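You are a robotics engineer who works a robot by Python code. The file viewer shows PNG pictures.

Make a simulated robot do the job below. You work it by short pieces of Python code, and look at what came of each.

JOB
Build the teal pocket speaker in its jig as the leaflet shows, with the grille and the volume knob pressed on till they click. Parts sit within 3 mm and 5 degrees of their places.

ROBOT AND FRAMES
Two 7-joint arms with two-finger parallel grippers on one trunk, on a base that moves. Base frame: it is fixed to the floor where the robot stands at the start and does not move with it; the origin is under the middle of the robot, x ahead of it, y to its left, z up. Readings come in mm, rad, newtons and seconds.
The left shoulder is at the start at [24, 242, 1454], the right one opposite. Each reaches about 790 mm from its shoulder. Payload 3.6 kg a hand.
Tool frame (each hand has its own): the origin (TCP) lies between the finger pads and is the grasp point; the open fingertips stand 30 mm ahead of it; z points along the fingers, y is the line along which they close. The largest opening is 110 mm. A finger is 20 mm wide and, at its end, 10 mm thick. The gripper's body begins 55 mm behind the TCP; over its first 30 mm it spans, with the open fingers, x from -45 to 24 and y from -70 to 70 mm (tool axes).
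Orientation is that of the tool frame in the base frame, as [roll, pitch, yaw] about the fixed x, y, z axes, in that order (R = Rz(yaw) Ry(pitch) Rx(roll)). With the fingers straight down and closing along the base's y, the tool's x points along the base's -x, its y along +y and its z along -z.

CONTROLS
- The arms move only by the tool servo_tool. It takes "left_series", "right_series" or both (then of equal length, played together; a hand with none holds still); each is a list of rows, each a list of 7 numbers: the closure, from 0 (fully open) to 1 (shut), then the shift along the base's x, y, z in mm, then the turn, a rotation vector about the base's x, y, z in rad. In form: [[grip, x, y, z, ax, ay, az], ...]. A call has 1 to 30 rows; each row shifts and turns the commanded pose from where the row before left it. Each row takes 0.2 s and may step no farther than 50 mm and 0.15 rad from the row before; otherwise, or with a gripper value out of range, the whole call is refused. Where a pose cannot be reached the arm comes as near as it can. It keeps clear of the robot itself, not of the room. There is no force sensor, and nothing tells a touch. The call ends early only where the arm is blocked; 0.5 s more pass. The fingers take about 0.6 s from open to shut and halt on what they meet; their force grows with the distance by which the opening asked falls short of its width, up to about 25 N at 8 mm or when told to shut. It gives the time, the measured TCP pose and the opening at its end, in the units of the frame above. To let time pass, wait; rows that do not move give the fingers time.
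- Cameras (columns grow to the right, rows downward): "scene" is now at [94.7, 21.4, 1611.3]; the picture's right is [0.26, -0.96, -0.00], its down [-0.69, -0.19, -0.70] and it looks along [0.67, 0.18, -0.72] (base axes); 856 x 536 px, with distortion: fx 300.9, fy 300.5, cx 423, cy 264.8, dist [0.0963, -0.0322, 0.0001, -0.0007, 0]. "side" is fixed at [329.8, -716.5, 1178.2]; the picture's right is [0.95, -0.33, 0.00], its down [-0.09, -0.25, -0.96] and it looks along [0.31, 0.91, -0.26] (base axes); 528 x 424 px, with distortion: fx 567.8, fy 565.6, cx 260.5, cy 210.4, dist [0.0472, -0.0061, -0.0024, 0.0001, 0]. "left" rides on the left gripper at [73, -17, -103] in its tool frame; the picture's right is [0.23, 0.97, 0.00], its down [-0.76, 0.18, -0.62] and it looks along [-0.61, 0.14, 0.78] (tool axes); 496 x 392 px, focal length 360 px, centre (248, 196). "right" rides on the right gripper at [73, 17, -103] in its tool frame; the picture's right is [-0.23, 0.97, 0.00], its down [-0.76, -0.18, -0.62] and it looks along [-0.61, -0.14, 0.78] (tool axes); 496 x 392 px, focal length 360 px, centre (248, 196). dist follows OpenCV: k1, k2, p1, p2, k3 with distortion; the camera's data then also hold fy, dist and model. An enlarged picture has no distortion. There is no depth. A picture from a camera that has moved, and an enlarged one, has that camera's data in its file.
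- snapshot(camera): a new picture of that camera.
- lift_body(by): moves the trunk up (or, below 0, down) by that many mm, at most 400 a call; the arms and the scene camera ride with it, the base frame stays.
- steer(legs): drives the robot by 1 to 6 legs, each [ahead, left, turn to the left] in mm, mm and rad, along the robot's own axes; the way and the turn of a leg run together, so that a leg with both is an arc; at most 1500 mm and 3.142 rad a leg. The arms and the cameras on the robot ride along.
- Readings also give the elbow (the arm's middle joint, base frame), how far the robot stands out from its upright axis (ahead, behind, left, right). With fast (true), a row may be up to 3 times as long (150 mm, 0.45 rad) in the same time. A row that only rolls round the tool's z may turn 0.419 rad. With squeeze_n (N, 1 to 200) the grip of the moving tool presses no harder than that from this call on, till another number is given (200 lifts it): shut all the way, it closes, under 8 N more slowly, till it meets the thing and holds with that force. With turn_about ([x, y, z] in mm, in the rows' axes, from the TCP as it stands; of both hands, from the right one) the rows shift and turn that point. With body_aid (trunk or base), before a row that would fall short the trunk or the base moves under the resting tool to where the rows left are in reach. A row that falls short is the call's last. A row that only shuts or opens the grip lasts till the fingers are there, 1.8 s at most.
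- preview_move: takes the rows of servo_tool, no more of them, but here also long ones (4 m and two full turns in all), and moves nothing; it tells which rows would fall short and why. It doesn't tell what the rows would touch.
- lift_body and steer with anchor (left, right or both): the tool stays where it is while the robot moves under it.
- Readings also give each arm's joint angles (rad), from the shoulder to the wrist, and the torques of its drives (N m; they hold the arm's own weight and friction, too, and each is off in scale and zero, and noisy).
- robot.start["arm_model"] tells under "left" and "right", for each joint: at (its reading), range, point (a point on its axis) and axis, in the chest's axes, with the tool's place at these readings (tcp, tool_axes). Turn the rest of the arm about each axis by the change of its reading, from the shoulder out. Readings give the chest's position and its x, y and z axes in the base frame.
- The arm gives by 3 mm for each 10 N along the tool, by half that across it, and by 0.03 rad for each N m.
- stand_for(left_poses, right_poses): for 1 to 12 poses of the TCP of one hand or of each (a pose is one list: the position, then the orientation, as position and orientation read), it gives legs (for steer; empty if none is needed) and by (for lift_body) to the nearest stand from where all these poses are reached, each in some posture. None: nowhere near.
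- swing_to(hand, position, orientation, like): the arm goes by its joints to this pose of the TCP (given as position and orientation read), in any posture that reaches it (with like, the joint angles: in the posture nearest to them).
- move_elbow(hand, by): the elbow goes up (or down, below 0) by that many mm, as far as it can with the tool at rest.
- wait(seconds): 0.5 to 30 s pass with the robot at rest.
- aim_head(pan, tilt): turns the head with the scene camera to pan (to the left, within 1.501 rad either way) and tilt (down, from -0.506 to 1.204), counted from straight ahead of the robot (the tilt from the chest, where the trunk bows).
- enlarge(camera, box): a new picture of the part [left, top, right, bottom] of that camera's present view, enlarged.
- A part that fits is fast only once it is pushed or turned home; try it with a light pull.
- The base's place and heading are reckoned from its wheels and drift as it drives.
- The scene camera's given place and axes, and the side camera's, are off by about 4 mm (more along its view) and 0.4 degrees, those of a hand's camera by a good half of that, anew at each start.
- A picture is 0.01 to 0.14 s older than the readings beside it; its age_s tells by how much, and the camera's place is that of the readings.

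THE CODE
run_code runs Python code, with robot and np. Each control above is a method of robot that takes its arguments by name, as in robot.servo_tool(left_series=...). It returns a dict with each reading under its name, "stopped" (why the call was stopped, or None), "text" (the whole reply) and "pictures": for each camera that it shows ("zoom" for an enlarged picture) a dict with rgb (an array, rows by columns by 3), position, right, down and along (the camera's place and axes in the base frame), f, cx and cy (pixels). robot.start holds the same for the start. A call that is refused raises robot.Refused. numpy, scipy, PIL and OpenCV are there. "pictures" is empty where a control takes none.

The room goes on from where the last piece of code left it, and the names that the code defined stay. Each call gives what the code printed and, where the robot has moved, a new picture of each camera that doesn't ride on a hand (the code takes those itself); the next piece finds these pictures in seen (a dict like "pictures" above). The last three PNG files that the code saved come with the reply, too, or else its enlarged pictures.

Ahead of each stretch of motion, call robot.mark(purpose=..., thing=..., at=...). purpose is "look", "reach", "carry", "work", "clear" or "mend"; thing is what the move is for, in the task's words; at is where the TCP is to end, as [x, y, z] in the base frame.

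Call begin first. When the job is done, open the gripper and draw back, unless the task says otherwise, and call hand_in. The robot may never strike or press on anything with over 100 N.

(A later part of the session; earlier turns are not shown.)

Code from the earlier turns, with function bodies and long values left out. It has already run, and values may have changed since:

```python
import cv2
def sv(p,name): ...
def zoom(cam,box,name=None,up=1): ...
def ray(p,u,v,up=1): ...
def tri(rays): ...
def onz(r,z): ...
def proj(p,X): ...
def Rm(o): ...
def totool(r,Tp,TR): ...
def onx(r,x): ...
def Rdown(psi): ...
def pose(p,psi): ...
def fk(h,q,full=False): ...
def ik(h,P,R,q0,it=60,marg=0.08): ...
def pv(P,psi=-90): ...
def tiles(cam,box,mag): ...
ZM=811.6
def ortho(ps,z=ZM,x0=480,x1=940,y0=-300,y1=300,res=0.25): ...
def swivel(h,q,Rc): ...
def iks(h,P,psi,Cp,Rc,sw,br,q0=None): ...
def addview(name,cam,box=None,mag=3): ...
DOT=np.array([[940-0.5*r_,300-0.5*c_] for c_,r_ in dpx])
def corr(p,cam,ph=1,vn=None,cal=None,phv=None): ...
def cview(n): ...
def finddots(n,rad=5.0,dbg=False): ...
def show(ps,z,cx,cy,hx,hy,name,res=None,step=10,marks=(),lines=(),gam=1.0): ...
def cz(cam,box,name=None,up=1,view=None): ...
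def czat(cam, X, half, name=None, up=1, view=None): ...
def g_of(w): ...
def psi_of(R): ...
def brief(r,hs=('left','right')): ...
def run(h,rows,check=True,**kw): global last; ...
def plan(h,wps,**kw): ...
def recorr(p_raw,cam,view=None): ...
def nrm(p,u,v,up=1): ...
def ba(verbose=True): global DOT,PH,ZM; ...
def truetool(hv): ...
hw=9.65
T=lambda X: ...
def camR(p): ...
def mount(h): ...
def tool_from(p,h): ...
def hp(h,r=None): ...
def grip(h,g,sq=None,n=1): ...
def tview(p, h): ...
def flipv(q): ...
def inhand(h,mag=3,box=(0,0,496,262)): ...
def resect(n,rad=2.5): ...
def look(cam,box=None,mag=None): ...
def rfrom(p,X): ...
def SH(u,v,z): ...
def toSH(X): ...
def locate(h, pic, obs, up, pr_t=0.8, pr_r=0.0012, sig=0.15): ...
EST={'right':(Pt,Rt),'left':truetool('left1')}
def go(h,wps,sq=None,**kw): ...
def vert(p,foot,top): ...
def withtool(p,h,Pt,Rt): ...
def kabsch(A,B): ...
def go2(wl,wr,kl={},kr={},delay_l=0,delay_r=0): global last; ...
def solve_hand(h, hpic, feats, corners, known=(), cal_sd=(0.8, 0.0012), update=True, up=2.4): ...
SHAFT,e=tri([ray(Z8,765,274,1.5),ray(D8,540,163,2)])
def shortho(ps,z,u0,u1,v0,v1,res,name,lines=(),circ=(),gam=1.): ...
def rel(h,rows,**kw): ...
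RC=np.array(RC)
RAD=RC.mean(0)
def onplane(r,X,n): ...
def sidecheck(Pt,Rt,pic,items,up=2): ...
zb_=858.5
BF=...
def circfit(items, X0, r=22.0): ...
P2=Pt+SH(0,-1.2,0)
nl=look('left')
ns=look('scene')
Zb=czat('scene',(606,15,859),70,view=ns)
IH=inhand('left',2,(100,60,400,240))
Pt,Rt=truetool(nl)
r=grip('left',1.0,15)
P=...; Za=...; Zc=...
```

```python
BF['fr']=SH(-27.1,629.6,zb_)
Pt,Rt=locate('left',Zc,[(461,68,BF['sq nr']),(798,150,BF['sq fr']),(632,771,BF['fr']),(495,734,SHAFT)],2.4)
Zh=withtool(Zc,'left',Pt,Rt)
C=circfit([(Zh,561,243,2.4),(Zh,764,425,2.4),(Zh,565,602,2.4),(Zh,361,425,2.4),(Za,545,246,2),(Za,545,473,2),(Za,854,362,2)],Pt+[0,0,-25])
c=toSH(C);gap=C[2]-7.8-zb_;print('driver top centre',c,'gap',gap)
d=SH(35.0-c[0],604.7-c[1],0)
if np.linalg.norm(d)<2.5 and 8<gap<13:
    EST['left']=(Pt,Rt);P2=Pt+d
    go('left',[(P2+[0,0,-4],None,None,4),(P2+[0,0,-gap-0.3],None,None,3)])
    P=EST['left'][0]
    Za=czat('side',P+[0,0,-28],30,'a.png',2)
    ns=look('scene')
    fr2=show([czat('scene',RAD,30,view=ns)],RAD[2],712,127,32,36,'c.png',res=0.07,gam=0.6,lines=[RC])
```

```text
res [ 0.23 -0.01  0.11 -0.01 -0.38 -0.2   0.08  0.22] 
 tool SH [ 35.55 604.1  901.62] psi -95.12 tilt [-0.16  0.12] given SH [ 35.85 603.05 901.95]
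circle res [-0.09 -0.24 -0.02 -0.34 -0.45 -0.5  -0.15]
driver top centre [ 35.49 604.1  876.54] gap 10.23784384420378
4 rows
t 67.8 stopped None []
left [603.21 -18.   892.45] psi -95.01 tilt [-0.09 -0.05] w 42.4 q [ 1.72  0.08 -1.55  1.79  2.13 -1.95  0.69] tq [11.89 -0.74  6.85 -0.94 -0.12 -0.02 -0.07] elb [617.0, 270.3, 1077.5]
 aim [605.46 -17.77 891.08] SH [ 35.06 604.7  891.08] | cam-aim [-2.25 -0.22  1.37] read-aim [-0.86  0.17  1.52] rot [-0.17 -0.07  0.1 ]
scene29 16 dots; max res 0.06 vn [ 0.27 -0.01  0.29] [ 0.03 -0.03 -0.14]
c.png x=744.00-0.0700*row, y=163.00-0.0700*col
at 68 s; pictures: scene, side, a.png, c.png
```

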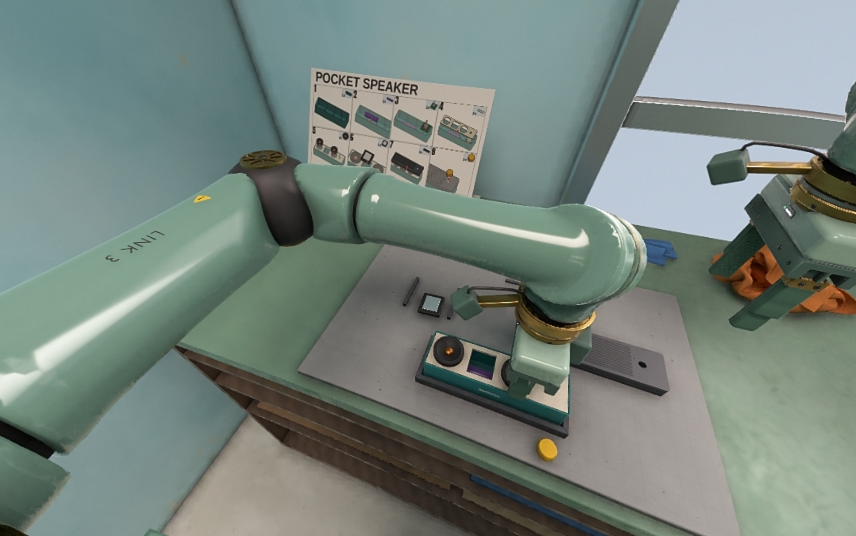

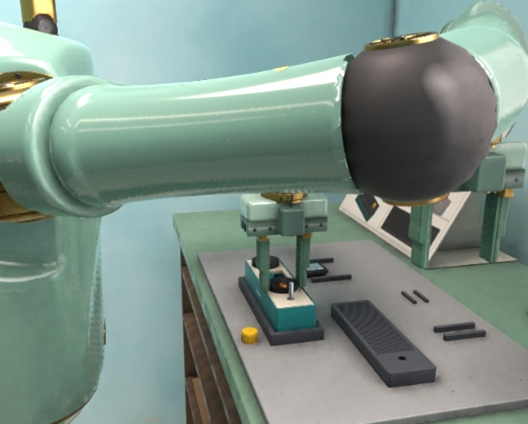

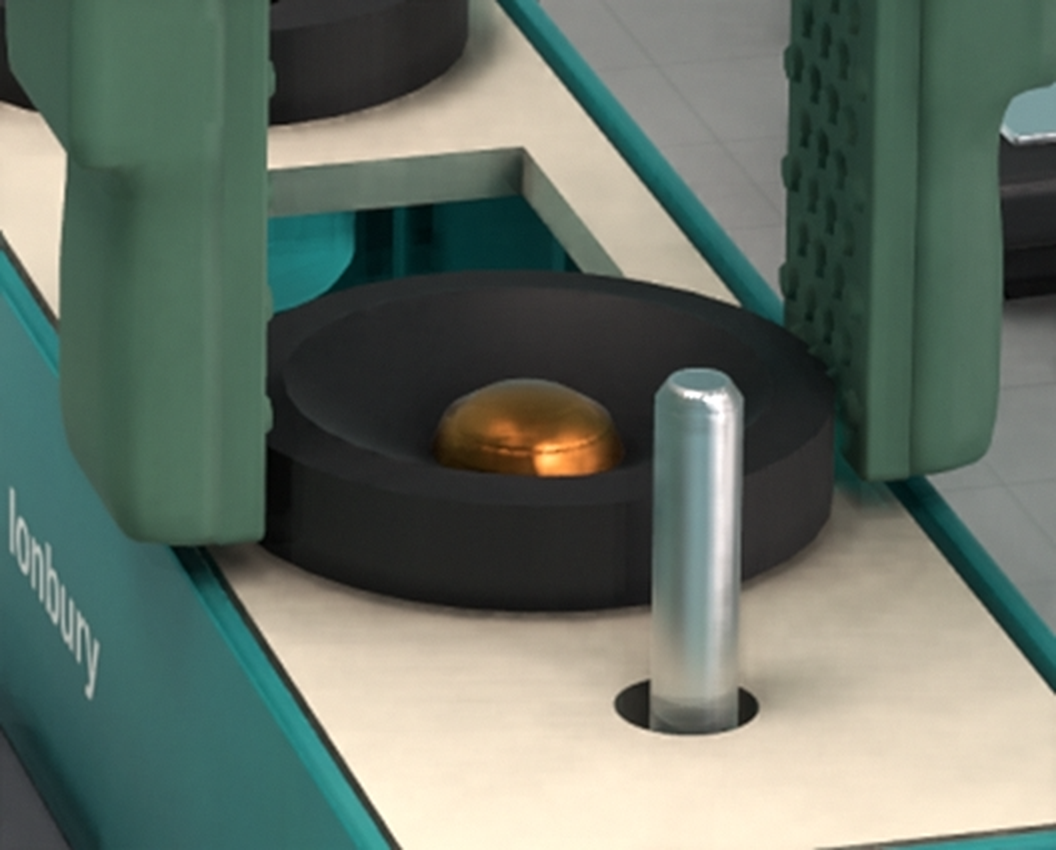

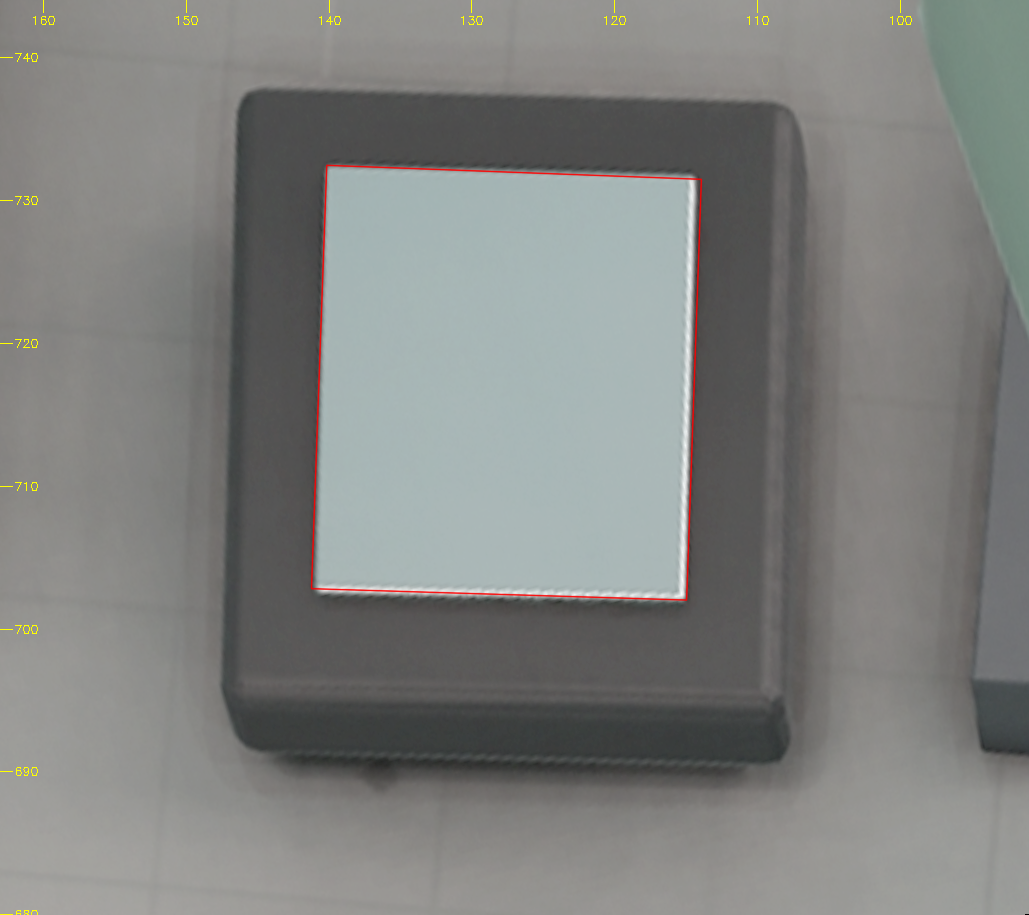

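```python
robot.mark(purpose='clear',thing='the second speaker driver',at=list(SH(35,604.7,918)))
grip('left',g_of(56))
robot.mark(purpose='reach',thing='the passive radiator',at=[717.2,127.6,849.3])
P=EST['left'][0]
go('left',[((P[0],P[1],922),None,None,16),((717.2,127.6,912),-92.0,None),((717.2,127.6,849.2),None,None,14)],blend=13)
nl=look('left');ns=look('scene');P=EST['left'][0]
Za=czat('side',P+[0,0,-28],30,'a.png',2)
Zb=czat('scene',(606,15,859),70,view=ns)
fs=shortho([Zb],866.3,-35,166,570,640,0.14,'b.png',circ=[(605.0,130.85,22),(604.7,35.0,22)])
Zc=cz('left',[100,40,420,260],'c.png',2.4)
```

```text
t 68.4 stopped None []
left [604.17 -16.89 891.65] psi -95.14 tilt [-0.13  0.02] w 55.5 q [ 1.72  0.08 -1.56  1.79  2.13 -1.95  0.69] tq [12.96 -1.6   7.7  -0.33  0.16  0.1  -0.04] elb [617.0, 270.3, 1077.5]
13 rows
t 71.4 stopped None []
left [715.95 126.86 849.28] psi -91.76 tilt [0.11 0.19] w 55.5 q [ 1.56  0.46 -1.45  1.7   2.   -1.98  0.27] tq [14.16 -0.55  7.64  0.8   0.07  0.12 -0.05] elb [588.1, 385.4, 1034.3]
 aim [717.2 127.6 849.2] SH [189.62 703.35 849.2 ] | cam-aim [-1.25 -0.74  0.08] read-aim [-0.6  1.1 -0.4] rot [ 0.19 -0.11  0.24]
left30 1 dots; max res 0.01 vn [ 0.24 -0.38  0.01] [0.29 0.2  0.23]
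  true tool [716.15 127.23 849.01] psi -91.76 tilt [0.12 0.21]  given [715.95 126.86 849.28]
scene31 20 dots; max res 0.06 vn [ 0.19 -0.02  0.26] [ 0.12 -0.03 -0.18]
b.png x=640.00-0.1400*row, y=166.00-0.1400*col
at 71 s; pictures: scene, side, a.png, b.png, c.png
```

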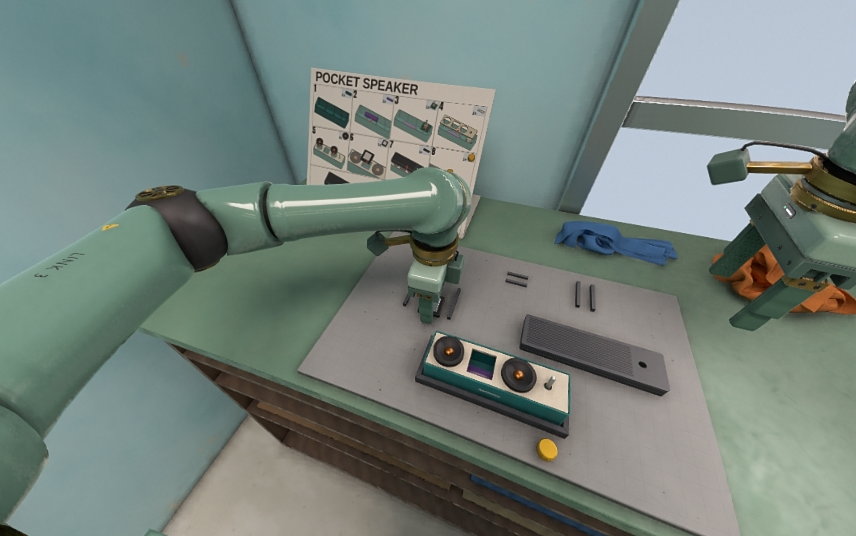

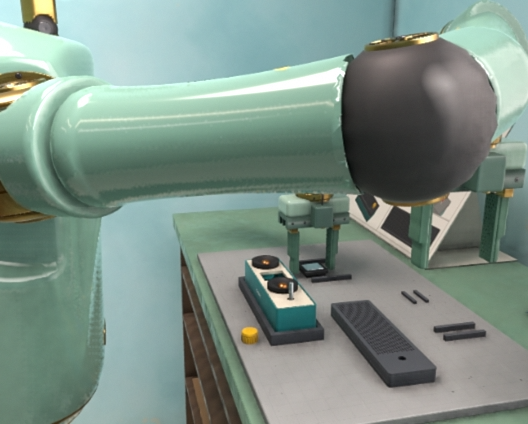

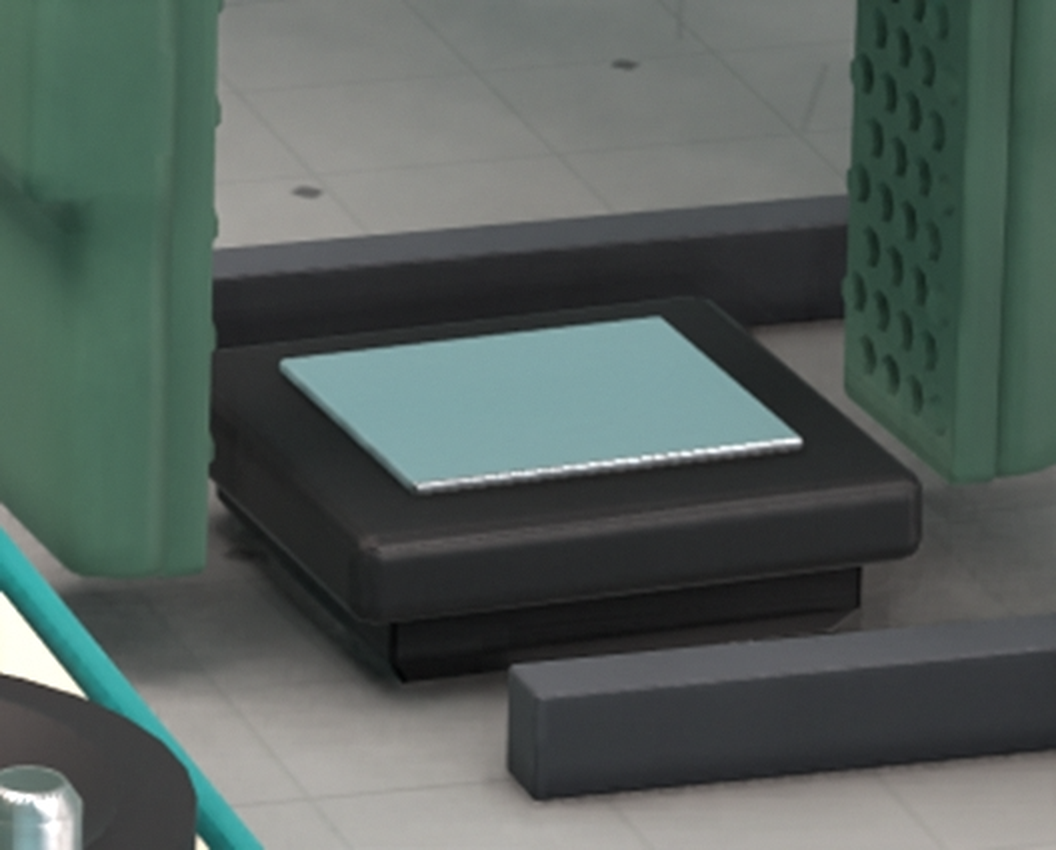

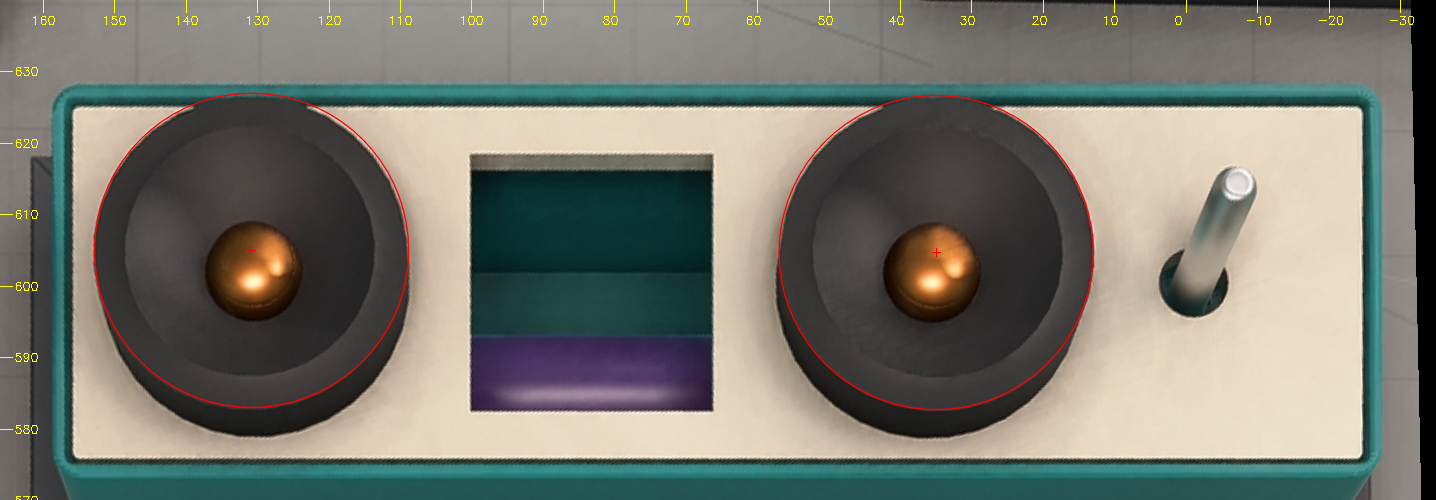

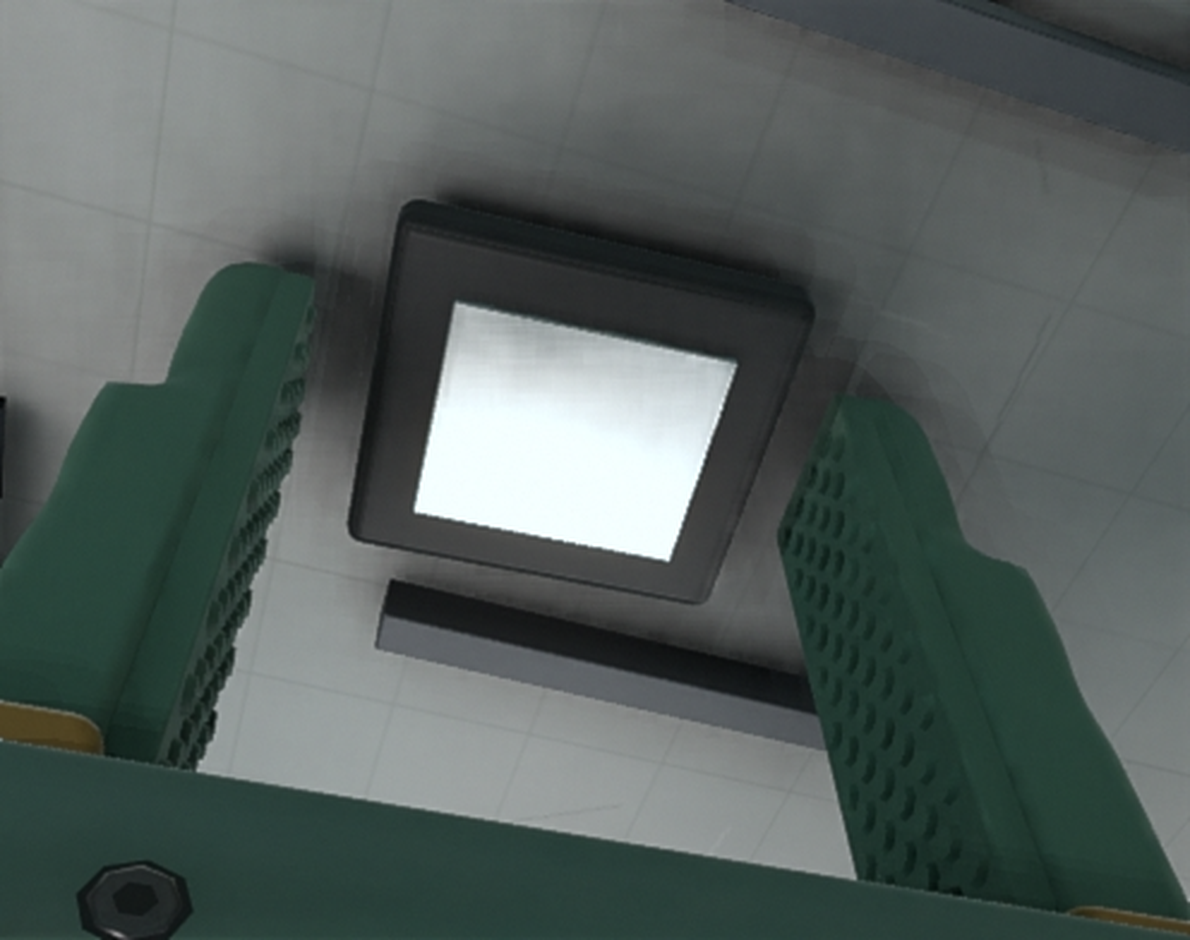

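```python
RC[:,2]=RAD[2]
Pt,Rt=locate('left',Zc,[(454,302,RC[3]),(738,362,RC[0]),(670,561,RC[1]),(414,512,RC[2])],2.4)
print(Pt,Pt[2]-30-ZM);sidecheck(Pt,Rt,Za,[((-hw,28.55,30),(952,484)),((hw,28.55,30),(844,390)),((-hw,-28.55,30),(205,572))])
EST['left']=(Pt,Rt)
r=grip('left',1.0,15)
if 39<r['left_gripper_width']<45:
    robot.mark(purpose='carry',thing='the passive radiator',at=list(SH(82.9,604.85,890.5)))
    P=EST['left'][0]
    go('left',[((P[0],P[1],930),None,None,22),(SH(82.7,604.7,930),-95.1,None,32),(SH(82.7,604.7,900),None,None,10)],blend=18)
    P=EST['left'][0]
    Za=czat('side',P+[0,0,-30],30,'a.png',2)
    Zc=cz('left',[100,10,420,260],'c.png',2.4)
```

```text
res [ 0.39 -0.34  0.08 -0.07 -0.46  0.24  0.02  0.16] 
 tool SH [189.34 702.44 849.34] psi -91.81 tilt [0.12 0.18] given SH [188.78 702.17 849.28]
[716.27 127.4  849.34] 8.546206425545051
miss [ 0.16 -0.37 -0.66]
miss [ 0.18 -0.34 -0.6 ]
miss [ 0.05 -0.3  -0.65]
t 72.1 stopped None []
left [715.76 126.36 849.15] psi -91.74 tilt [-0.01  0.19] w 43.4 q [ 1.56  0.46 -1.45  1.69  2.   -1.98  0.27] tq [14.87 -1.63  7.64  0.91  0.21  0.04 -0.03] elb [588.1, 385.4, 1034.3]
13 rows
t 75.2 stopped None []
left [609.83  29.9  900.71] psi -94.99 tilt [-0.26 -0.28] w 43.3 q [ 1.73  0.23 -1.53  1.92  2.17 -1.97  0.68] tq [12.96 -0.82  7.44 -0.07  0.14  0.07 -0.01] elb [615.2, 318.9, 1081.4]
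 aim [609.61  29.68 900.  ] SH [ 82.7 604.7 900. ] | cam-aim [0.22 0.22 0.71] read-aim [-0.21  1.62 -0.9 ] rot [-0.28  0.26  0.11]
at 75 s; pictures: scene, side, a.png, c.png
```

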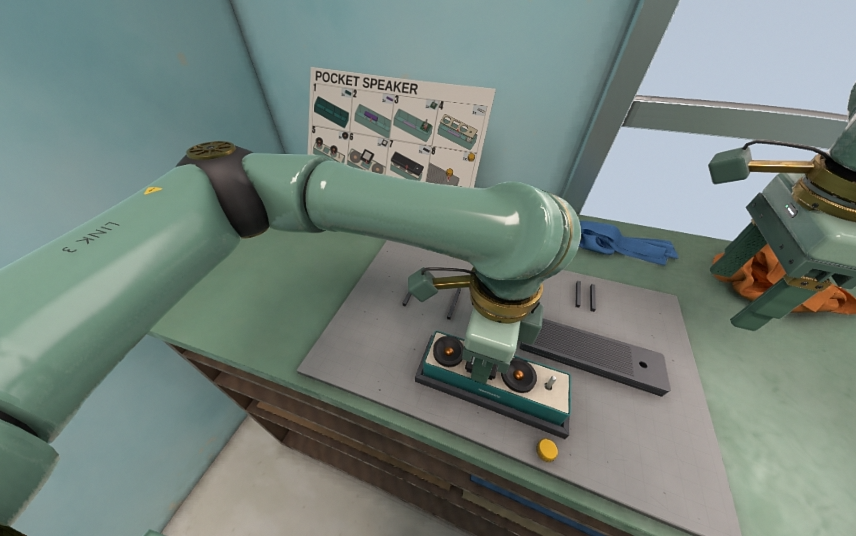

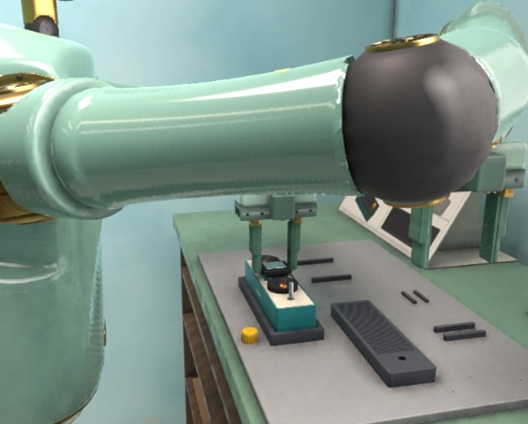

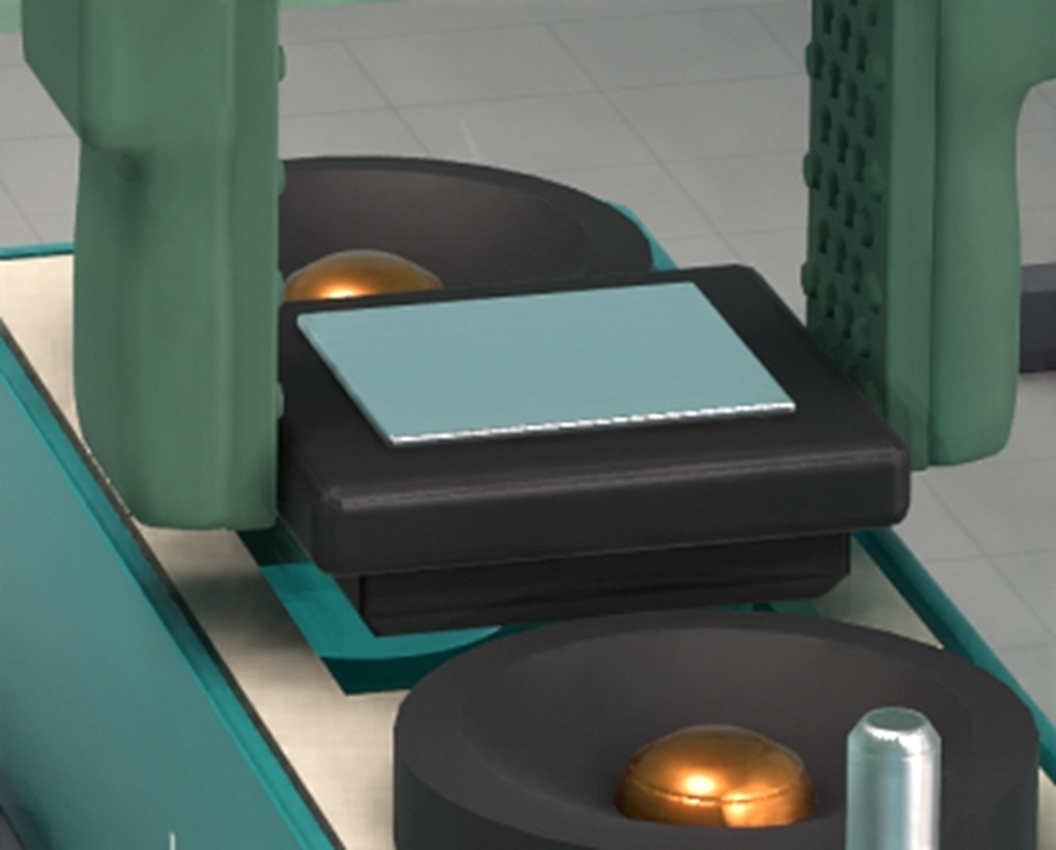

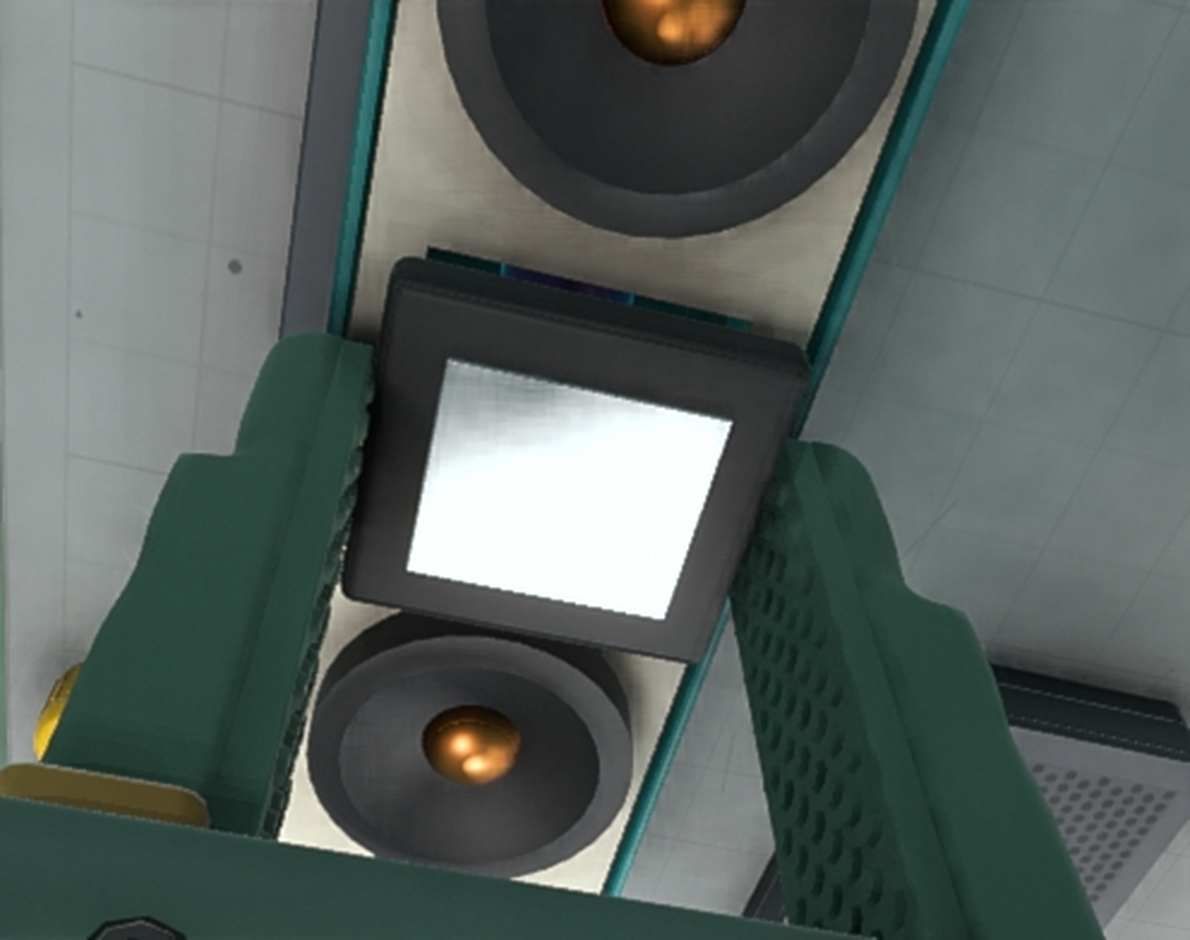

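```python
def speck(ps,x,y,h=3):
    g=ortho(ps,ZM,x-h,x+h,y-h,y+h,0.05).astype(float).mean(2);g=cv2.GaussianBlur(g,(0,0),3);d=np.clip(np.median(g)-g,0,None);d=np.clip(d-0.5*d.max(),0,None)
    yy,xx=np.mgrid[:d.shape[0],:d.shape[1]];return np.array([x+h-0.05*(d*yy).sum()/d.sum(),y+h-0.05*(d*xx).sum()/d.sum(),ZM])
s17=speck(cview('scene31'),562,8.5,2.5);s18=speck(cview('scene31'),542.5,-8.5,2.5);print(s17,s18)
Pt,Rt=locate('left',Zc,[(428,247,BF['sq nl']),(752,324,BF['sq fl']),(235,267,s17),(79,314,s18)],2.4)
Zh=withtool(Zc,'left',Pt,Rt)
Q=[]
for a,b in (((447,359),(297,316)),((733,421),(693,281)),((664,619),(796,407)),((407,571),(391,443))):
    X,e=tri([ray(Zh,*a,2.4),ray(Za,*b,2)]);Q.append(toSH(X));print(Q[-1],e)
Q=np.array(Q);print('centre',Q.mean(0),'dv/du',(Q[0,1]+Q[1,1]-Q[2,1]-Q[3,1])/(Q[0,0]+Q[1,0]-Q[2,0]-Q[3,0]),'du/dv',(Q[1,0]+Q[2,0]-Q[0,0]-Q[3,0])/(Q[1,1]+Q[2,1]-Q[0,1]-Q[3,1]))
print('sq nr check',(proj(Za,BF['sq nr'])[0]+.5)*2-.5)
```

```text
[564.11   6.8  810.79] [543.95  -7.67 810.79]
res [-0.29 -6.9   0.03 -5.1  -1.49  4.74  1.77  7.17] 
 tool SH [ 79.53 608.6  901.04] psi -92.11 tilt [-0.75 -3.1 ] given SH [ 82.94 604.9  900.71]
[ 91.37 591.05 877.49] [1.8, 1.8]
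[ 92.98 620.87 877.23] [1.6, 1.6]
[ 67.21 621.76 877.39] [2.4, 2.4]
[ 65.28 591.94 877.72] [2.5, 2.5]
centre [ 79.21 606.4  877.46] dv/du -0.03428491905485312 du/dv 0.059396723658580376
sq nr check [349.16 697.49]
at 75 s; pictures: none, as the robot has not moved
```

```python
print(onz(ray(Zc,235,267,2.4),ZM),onz(ray(Zc,79,314,2.4),ZM))
f_=show(cview('scene31'),ZM,550,10,25,45,'a.png',res=0.1)
Pt,Rt=locate('left',Zc,[(428,247,BF['sq nl']),(752,324,BF['sq fl'])],2.4)
```

```text
[562.68  23.03 810.79] [539.59  12.39 810.79]
a.png x=575.00-0.1000*row, y=55.00-0.1000*col
res [ 0.08  0.09 -0.06 -0.11] 
 tool SH [ 83.36 605.56 899.96] psi -94.98 tilt [-0.26 -0.26] given SH [ 82.94 604.9  900.71]
at 75 s; pictures: a.png
```

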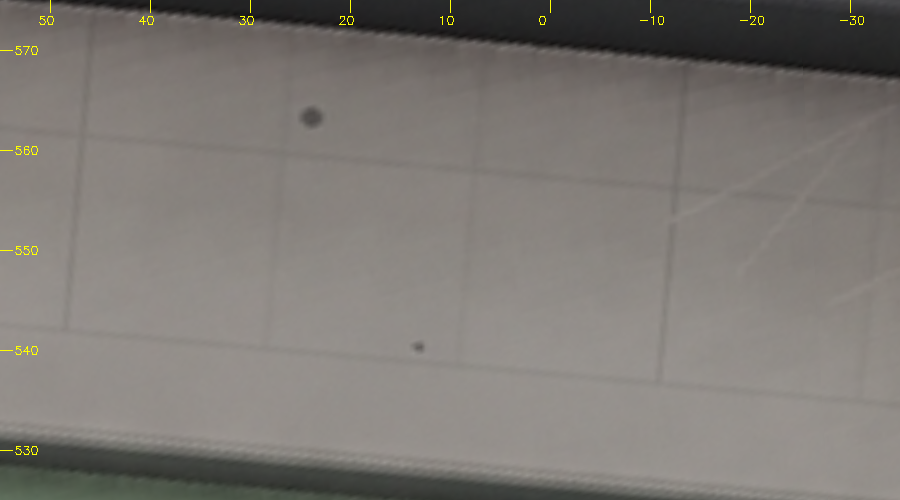

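```python
s17=speck(cview('scene31'),563.3,23.9,2.5);s18=speck(cview('scene31'),540.3,13.2,2.5);print(s17,s18);DOT[17]=s17[:2];DOT[18]=s18[:2]
Pt,Rt=locate('left',Zc,[(428,247,BF['sq nl']),(752,324,BF['sq fl']),(235,267,s17),(79,314,s18)],2.4)
Zh=withtool(Zc,'left',Pt,Rt)
Q=[]
for a,b in (((447,359),(297,316)),((733,421),(693,281)),((664,619),(796,407)),((407,571),(391,443))):
    X,e=tri([ray(Zh,*a,2.4),ray(Za,*b,2)]);Q.append(toSH(X));print(Q[-1],e)
Q=np.array(Q);c=Q.mean(0);print('centre',c,'dv/du',(Q[0,1]+Q[1,1]-Q[2,1]-Q[3,1])/(Q[0,0]+Q[1,0]-Q[2,0]-Q[3,0]),'du/dv',(Q[1,0]+Q[2,0]-Q[0,0]-Q[3,0])/(Q[1,1]+Q[2,1]-Q[0,1]-Q[3,1]))
```

```text
[563.3   23.86 810.79] [540.33  13.14 810.79]
res [ 0.16  0.15 -0.06 -0.08 -0.08 -0.09 -0.01  0.01] 
 tool SH [ 83.5  605.48 900.27] psi -95.00 tilt [-0.27 -0.25] given SH [ 82.94 604.9  900.71]
[ 96.02 590.44 875.57] [0.0, 0.0]
[ 96.2  620.43 875.57] [0.2, 0.2]
[ 70.3  620.56 875.44] [0.2, 0.2]
[ 69.96 590.67 875.56] [0.1, 0.1]
centre [ 83.12 605.52 875.54] dv/du -0.007151923871314779 du/dv 0.008602254337864948
at 75 s; pictures: none, as the robot has not moved
```

```python
EST['left']=(Pt,Rt)
d=SH(-0.2,-0.6,0)
rel('left',[[1,*(d+[0,0,-1.5]),0,0,np.radians(-0.55)],[1,0,0,-2.2,0,0,0],[1,0,0,-2.6,0,0,0],[1,0,0,-2.4,0,0,0],[1,0,0,-1.4,0,0,0]])
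P=EST['left'][0]
Za=czat('side',P+[0,0,-28],30,'a.png',2)
ns=look('scene')
Zg=czat('scene',(690,-125,829),80,view=ns);Dg=czat('side',(690,-150,822),55,'c.png',2.4)
fg=show([Zg],ZM+17.5,692,-125,48,108,'b.png',res=0.15,gam=0.7)
```

```text
t 76.4 stopped None []
left [608.22  29.51 891.24] psi -95.42 tilt [-0.24 -0.06] w 43.3 q [ 1.71  0.23 -1.54  1.92  2.14 -1.97  0.67] tq [12.42 -1.82  7.03 -0.2   0.13  0.19 -0.11] elb [613.5, 318.1, 1072.6]
 aim [609.84  30.27 890.17] SH [ 83.3  604.88 890.17] | cam-aim [-1.62 -0.76  1.07] read-aim [-1.04 -0.47  1.33] rot [ 0.19 -0.03  0.13]
scene32 17 dots; max res 0.06 vn [ 0.16 -0.04  0.28] [ 0.01  0.01 -0.17]
b.png x=740.00-0.1500*row, y=-17.00-0.1500*col
at 76 s; pictures: scene, side, a.png, c.png, b.png
```

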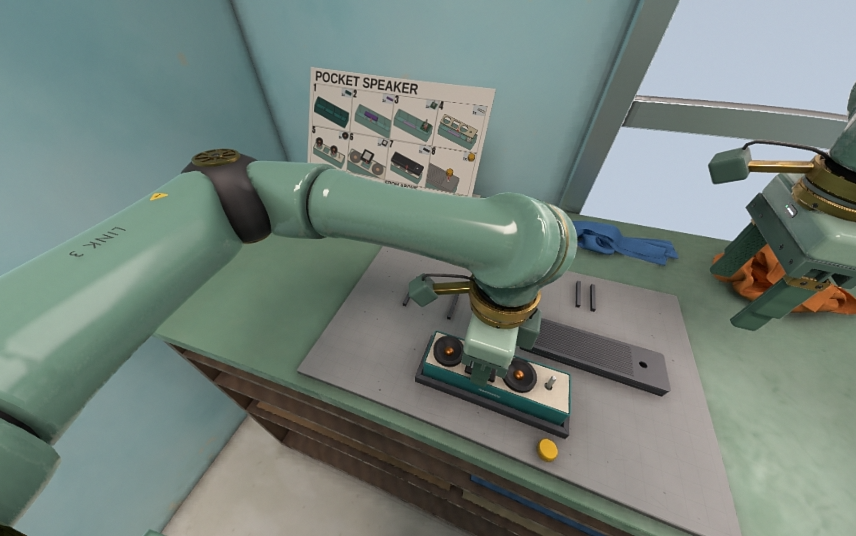

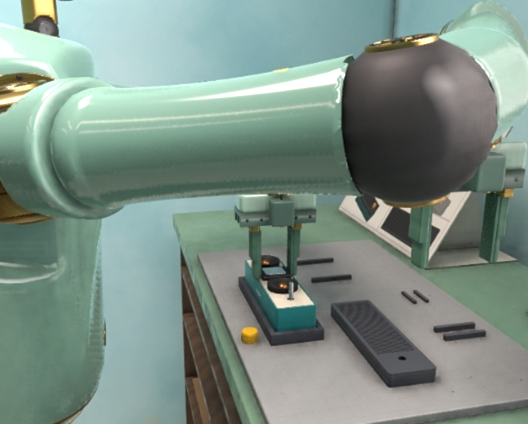

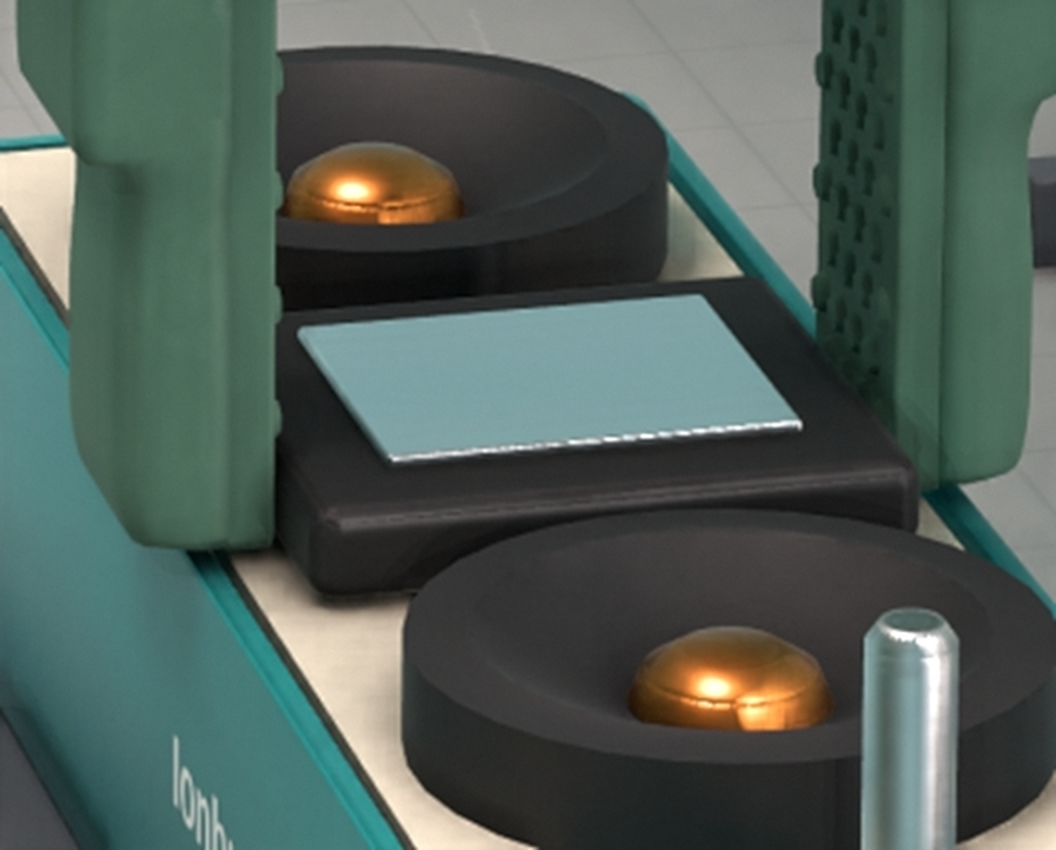

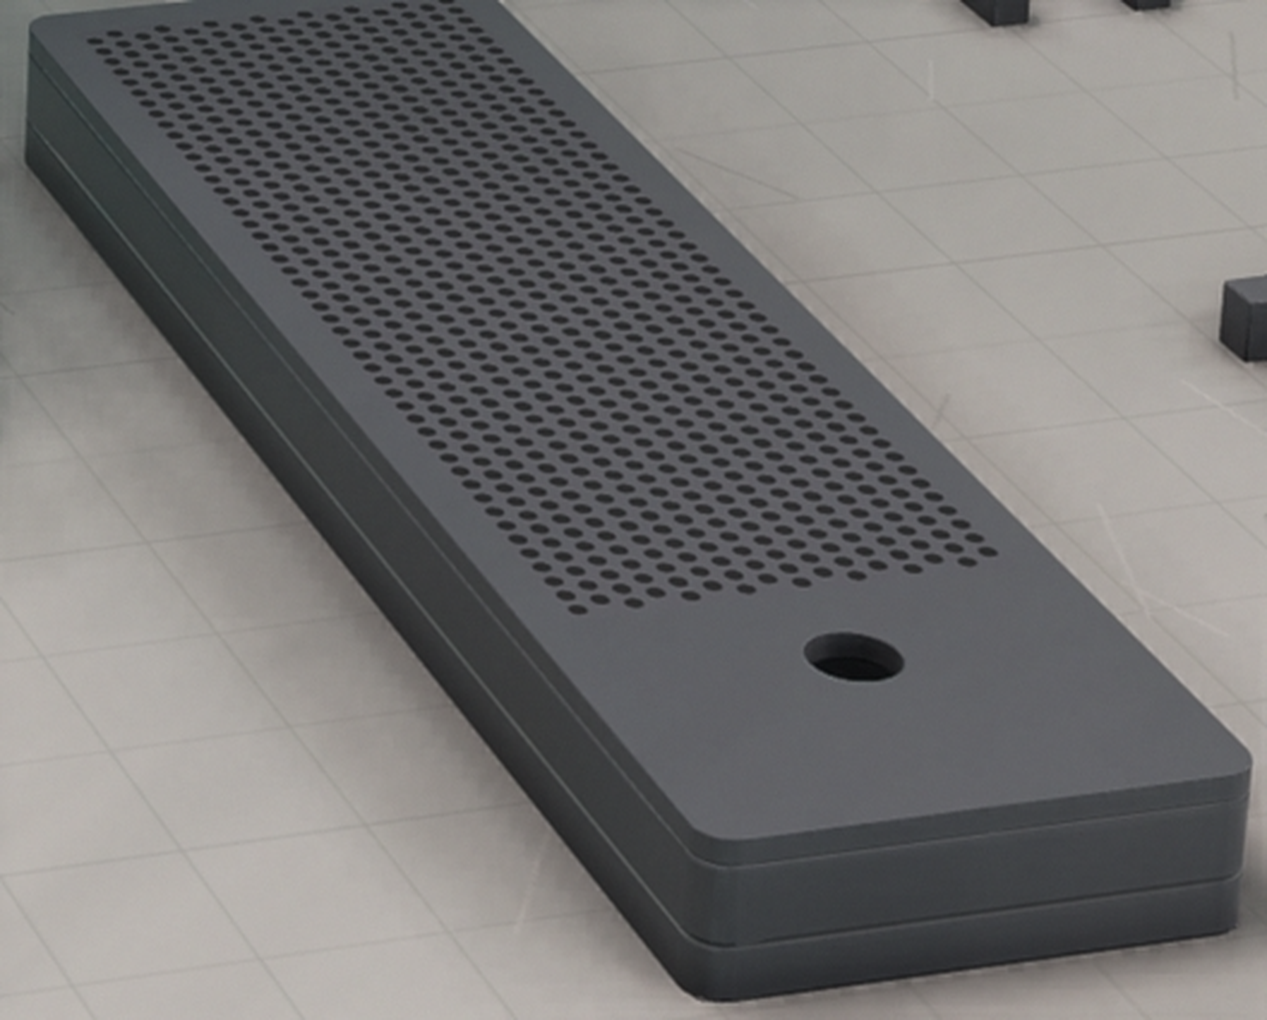

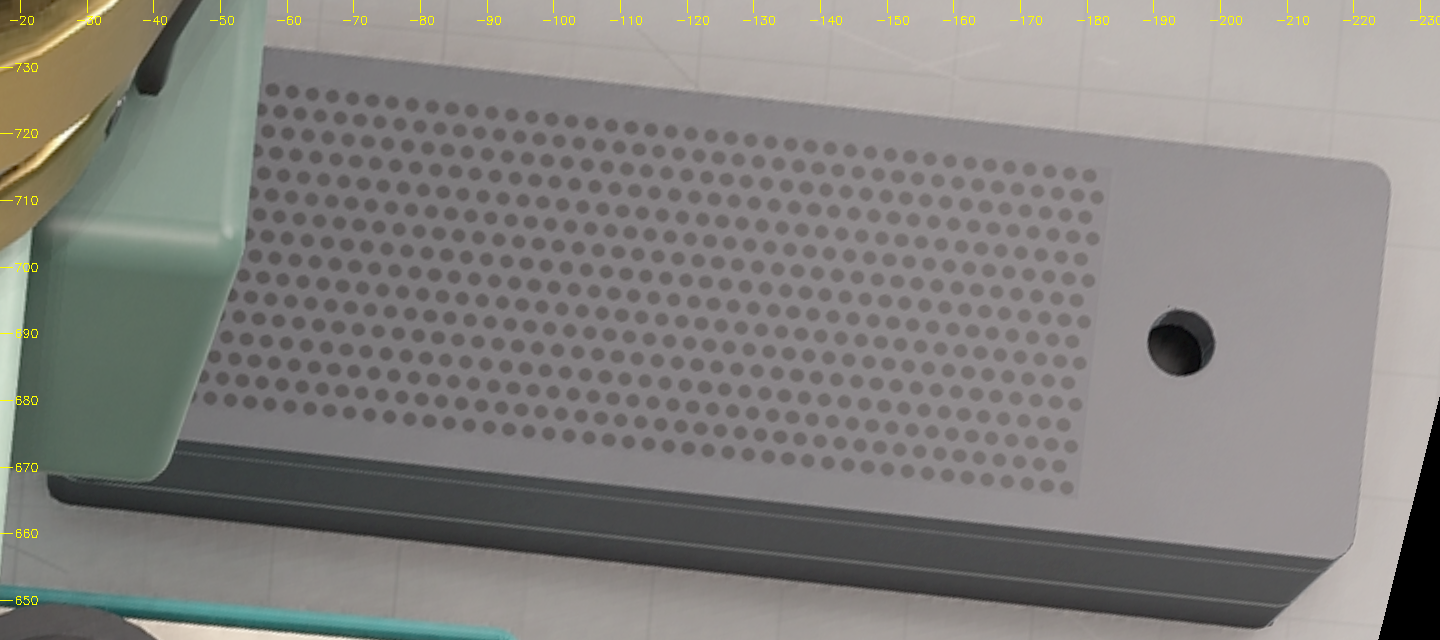

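```python
GH,e=tri([rfrom(Zg,fg(1181,343)),ray(Dg,854,657,2.4)]);print(GH,GH[2]-ZM,e)
ga=np.radians(5.95);GC=GH+68*np.array([np.sin(ga),np.cos(ga),0]);print(GC)
robot.mark(purpose='clear',thing='the passive radiator',at=[640,270,985])
grip('left',g_of(56))
robot.mark(purpose='reach',thing='the grille',at=[GC[0],GC[1],844.8])
P=EST['left'][0]
go2([((P[0],P[1],935),None,None,18),((640,270,985),-95,None)],[((GC[0],GC[1],905),-95.95,None),((GC[0]+0.5,GC[1]+0.5,845.0),None,None,14)],kl=dict(blend=18),kr=dict(blend=25),delay_r=4)
nr=look('right');ns=look('scene');P=EST['right'][0]
Za=czat('side',P+[0,-20,-20],50,'a.png',2.4)
Zb=czat('scene',(606,15,859),70,view=ns)
fs=shortho([Zb],865.8,-35,166,570,640,0.14,'b.png',circ=[(605.0,130.85,22),(604.7,35.0,22)],lines=[[(604.85+a,82.9+b) for a,b in((-14.8,-13.1),(14.8,-13.1),(14.8,13.1),(-14.8,13.1))]])
Zc=cz('right',[0,0,496,300],'c.png',2.6,view=nr)
```

```text
[ 688.24 -193.87  828.78] 17.985589870381318 [0.0, 0.0]
[ 695.29 -126.24  828.78]
t 77.0 stopped None []
left [608.92  28.1  890.49] psi -95.56 tilt [-0.3  -0.11] w 56.3 q [ 1.71  0.23 -1.54  1.92  2.14 -1.97  0.67] tq [12.59 -1.04  7.77 -0.26  0.16  0.07 -0.08] elb [613.5, 318.1, 1072.6]
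12 15 rows
t 80.5 stopped None []
left [638.85 270.66 984.87] psi -94.99 tilt [0.31 0.15] w 56.3 q [ 1.87  0.98 -1.39  2.14  2.49 -2.18  0.29] tq [10.88 -1.8   7.18 -1.64  0.15  0.05 -0.08] elb [505.9, 520.5, 1118.1]
right [ 694.7  -126.38  844.37] psi -95.59 tilt [-0.27  0.12] w 72.2 q [ 1.65  0.68 -1.59  1.86 -2.28  1.81 -0.85] tq [14.59  0.5   7.88  0.93  0.03  0.03  0.08] elb [558.6, -380.1, 1061.0]
left aim [640. 270. 985.] | cam-aim [-1.15  0.66 -0.13] read-aim [-0.5  0.7 -0.9] rot [ 0.15 -0.31  0.01]
right aim [ 695.79 -125.74  845.  ] | cam-aim [-1.09 -0.64 -0.63] read-aim [-1.29 -0.26 -0.4 ] rot [0.12 0.27 0.36]
right33 no dots
  true tool [ 694.7  -126.38  844.37] psi -95.59 tilt [-0.27  0.12]  given [ 694.7  -126.38  844.37]
scene34 21 dots; max res 0.07 vn [ 0.27 -0.04  0.36] [-0.04 -0.07 -0.13]
b.png x=640.00-0.1400*row, y=166.00-0.1400*col
at 80 s; pictures: scene, side, a.png, b.png, c.png
```

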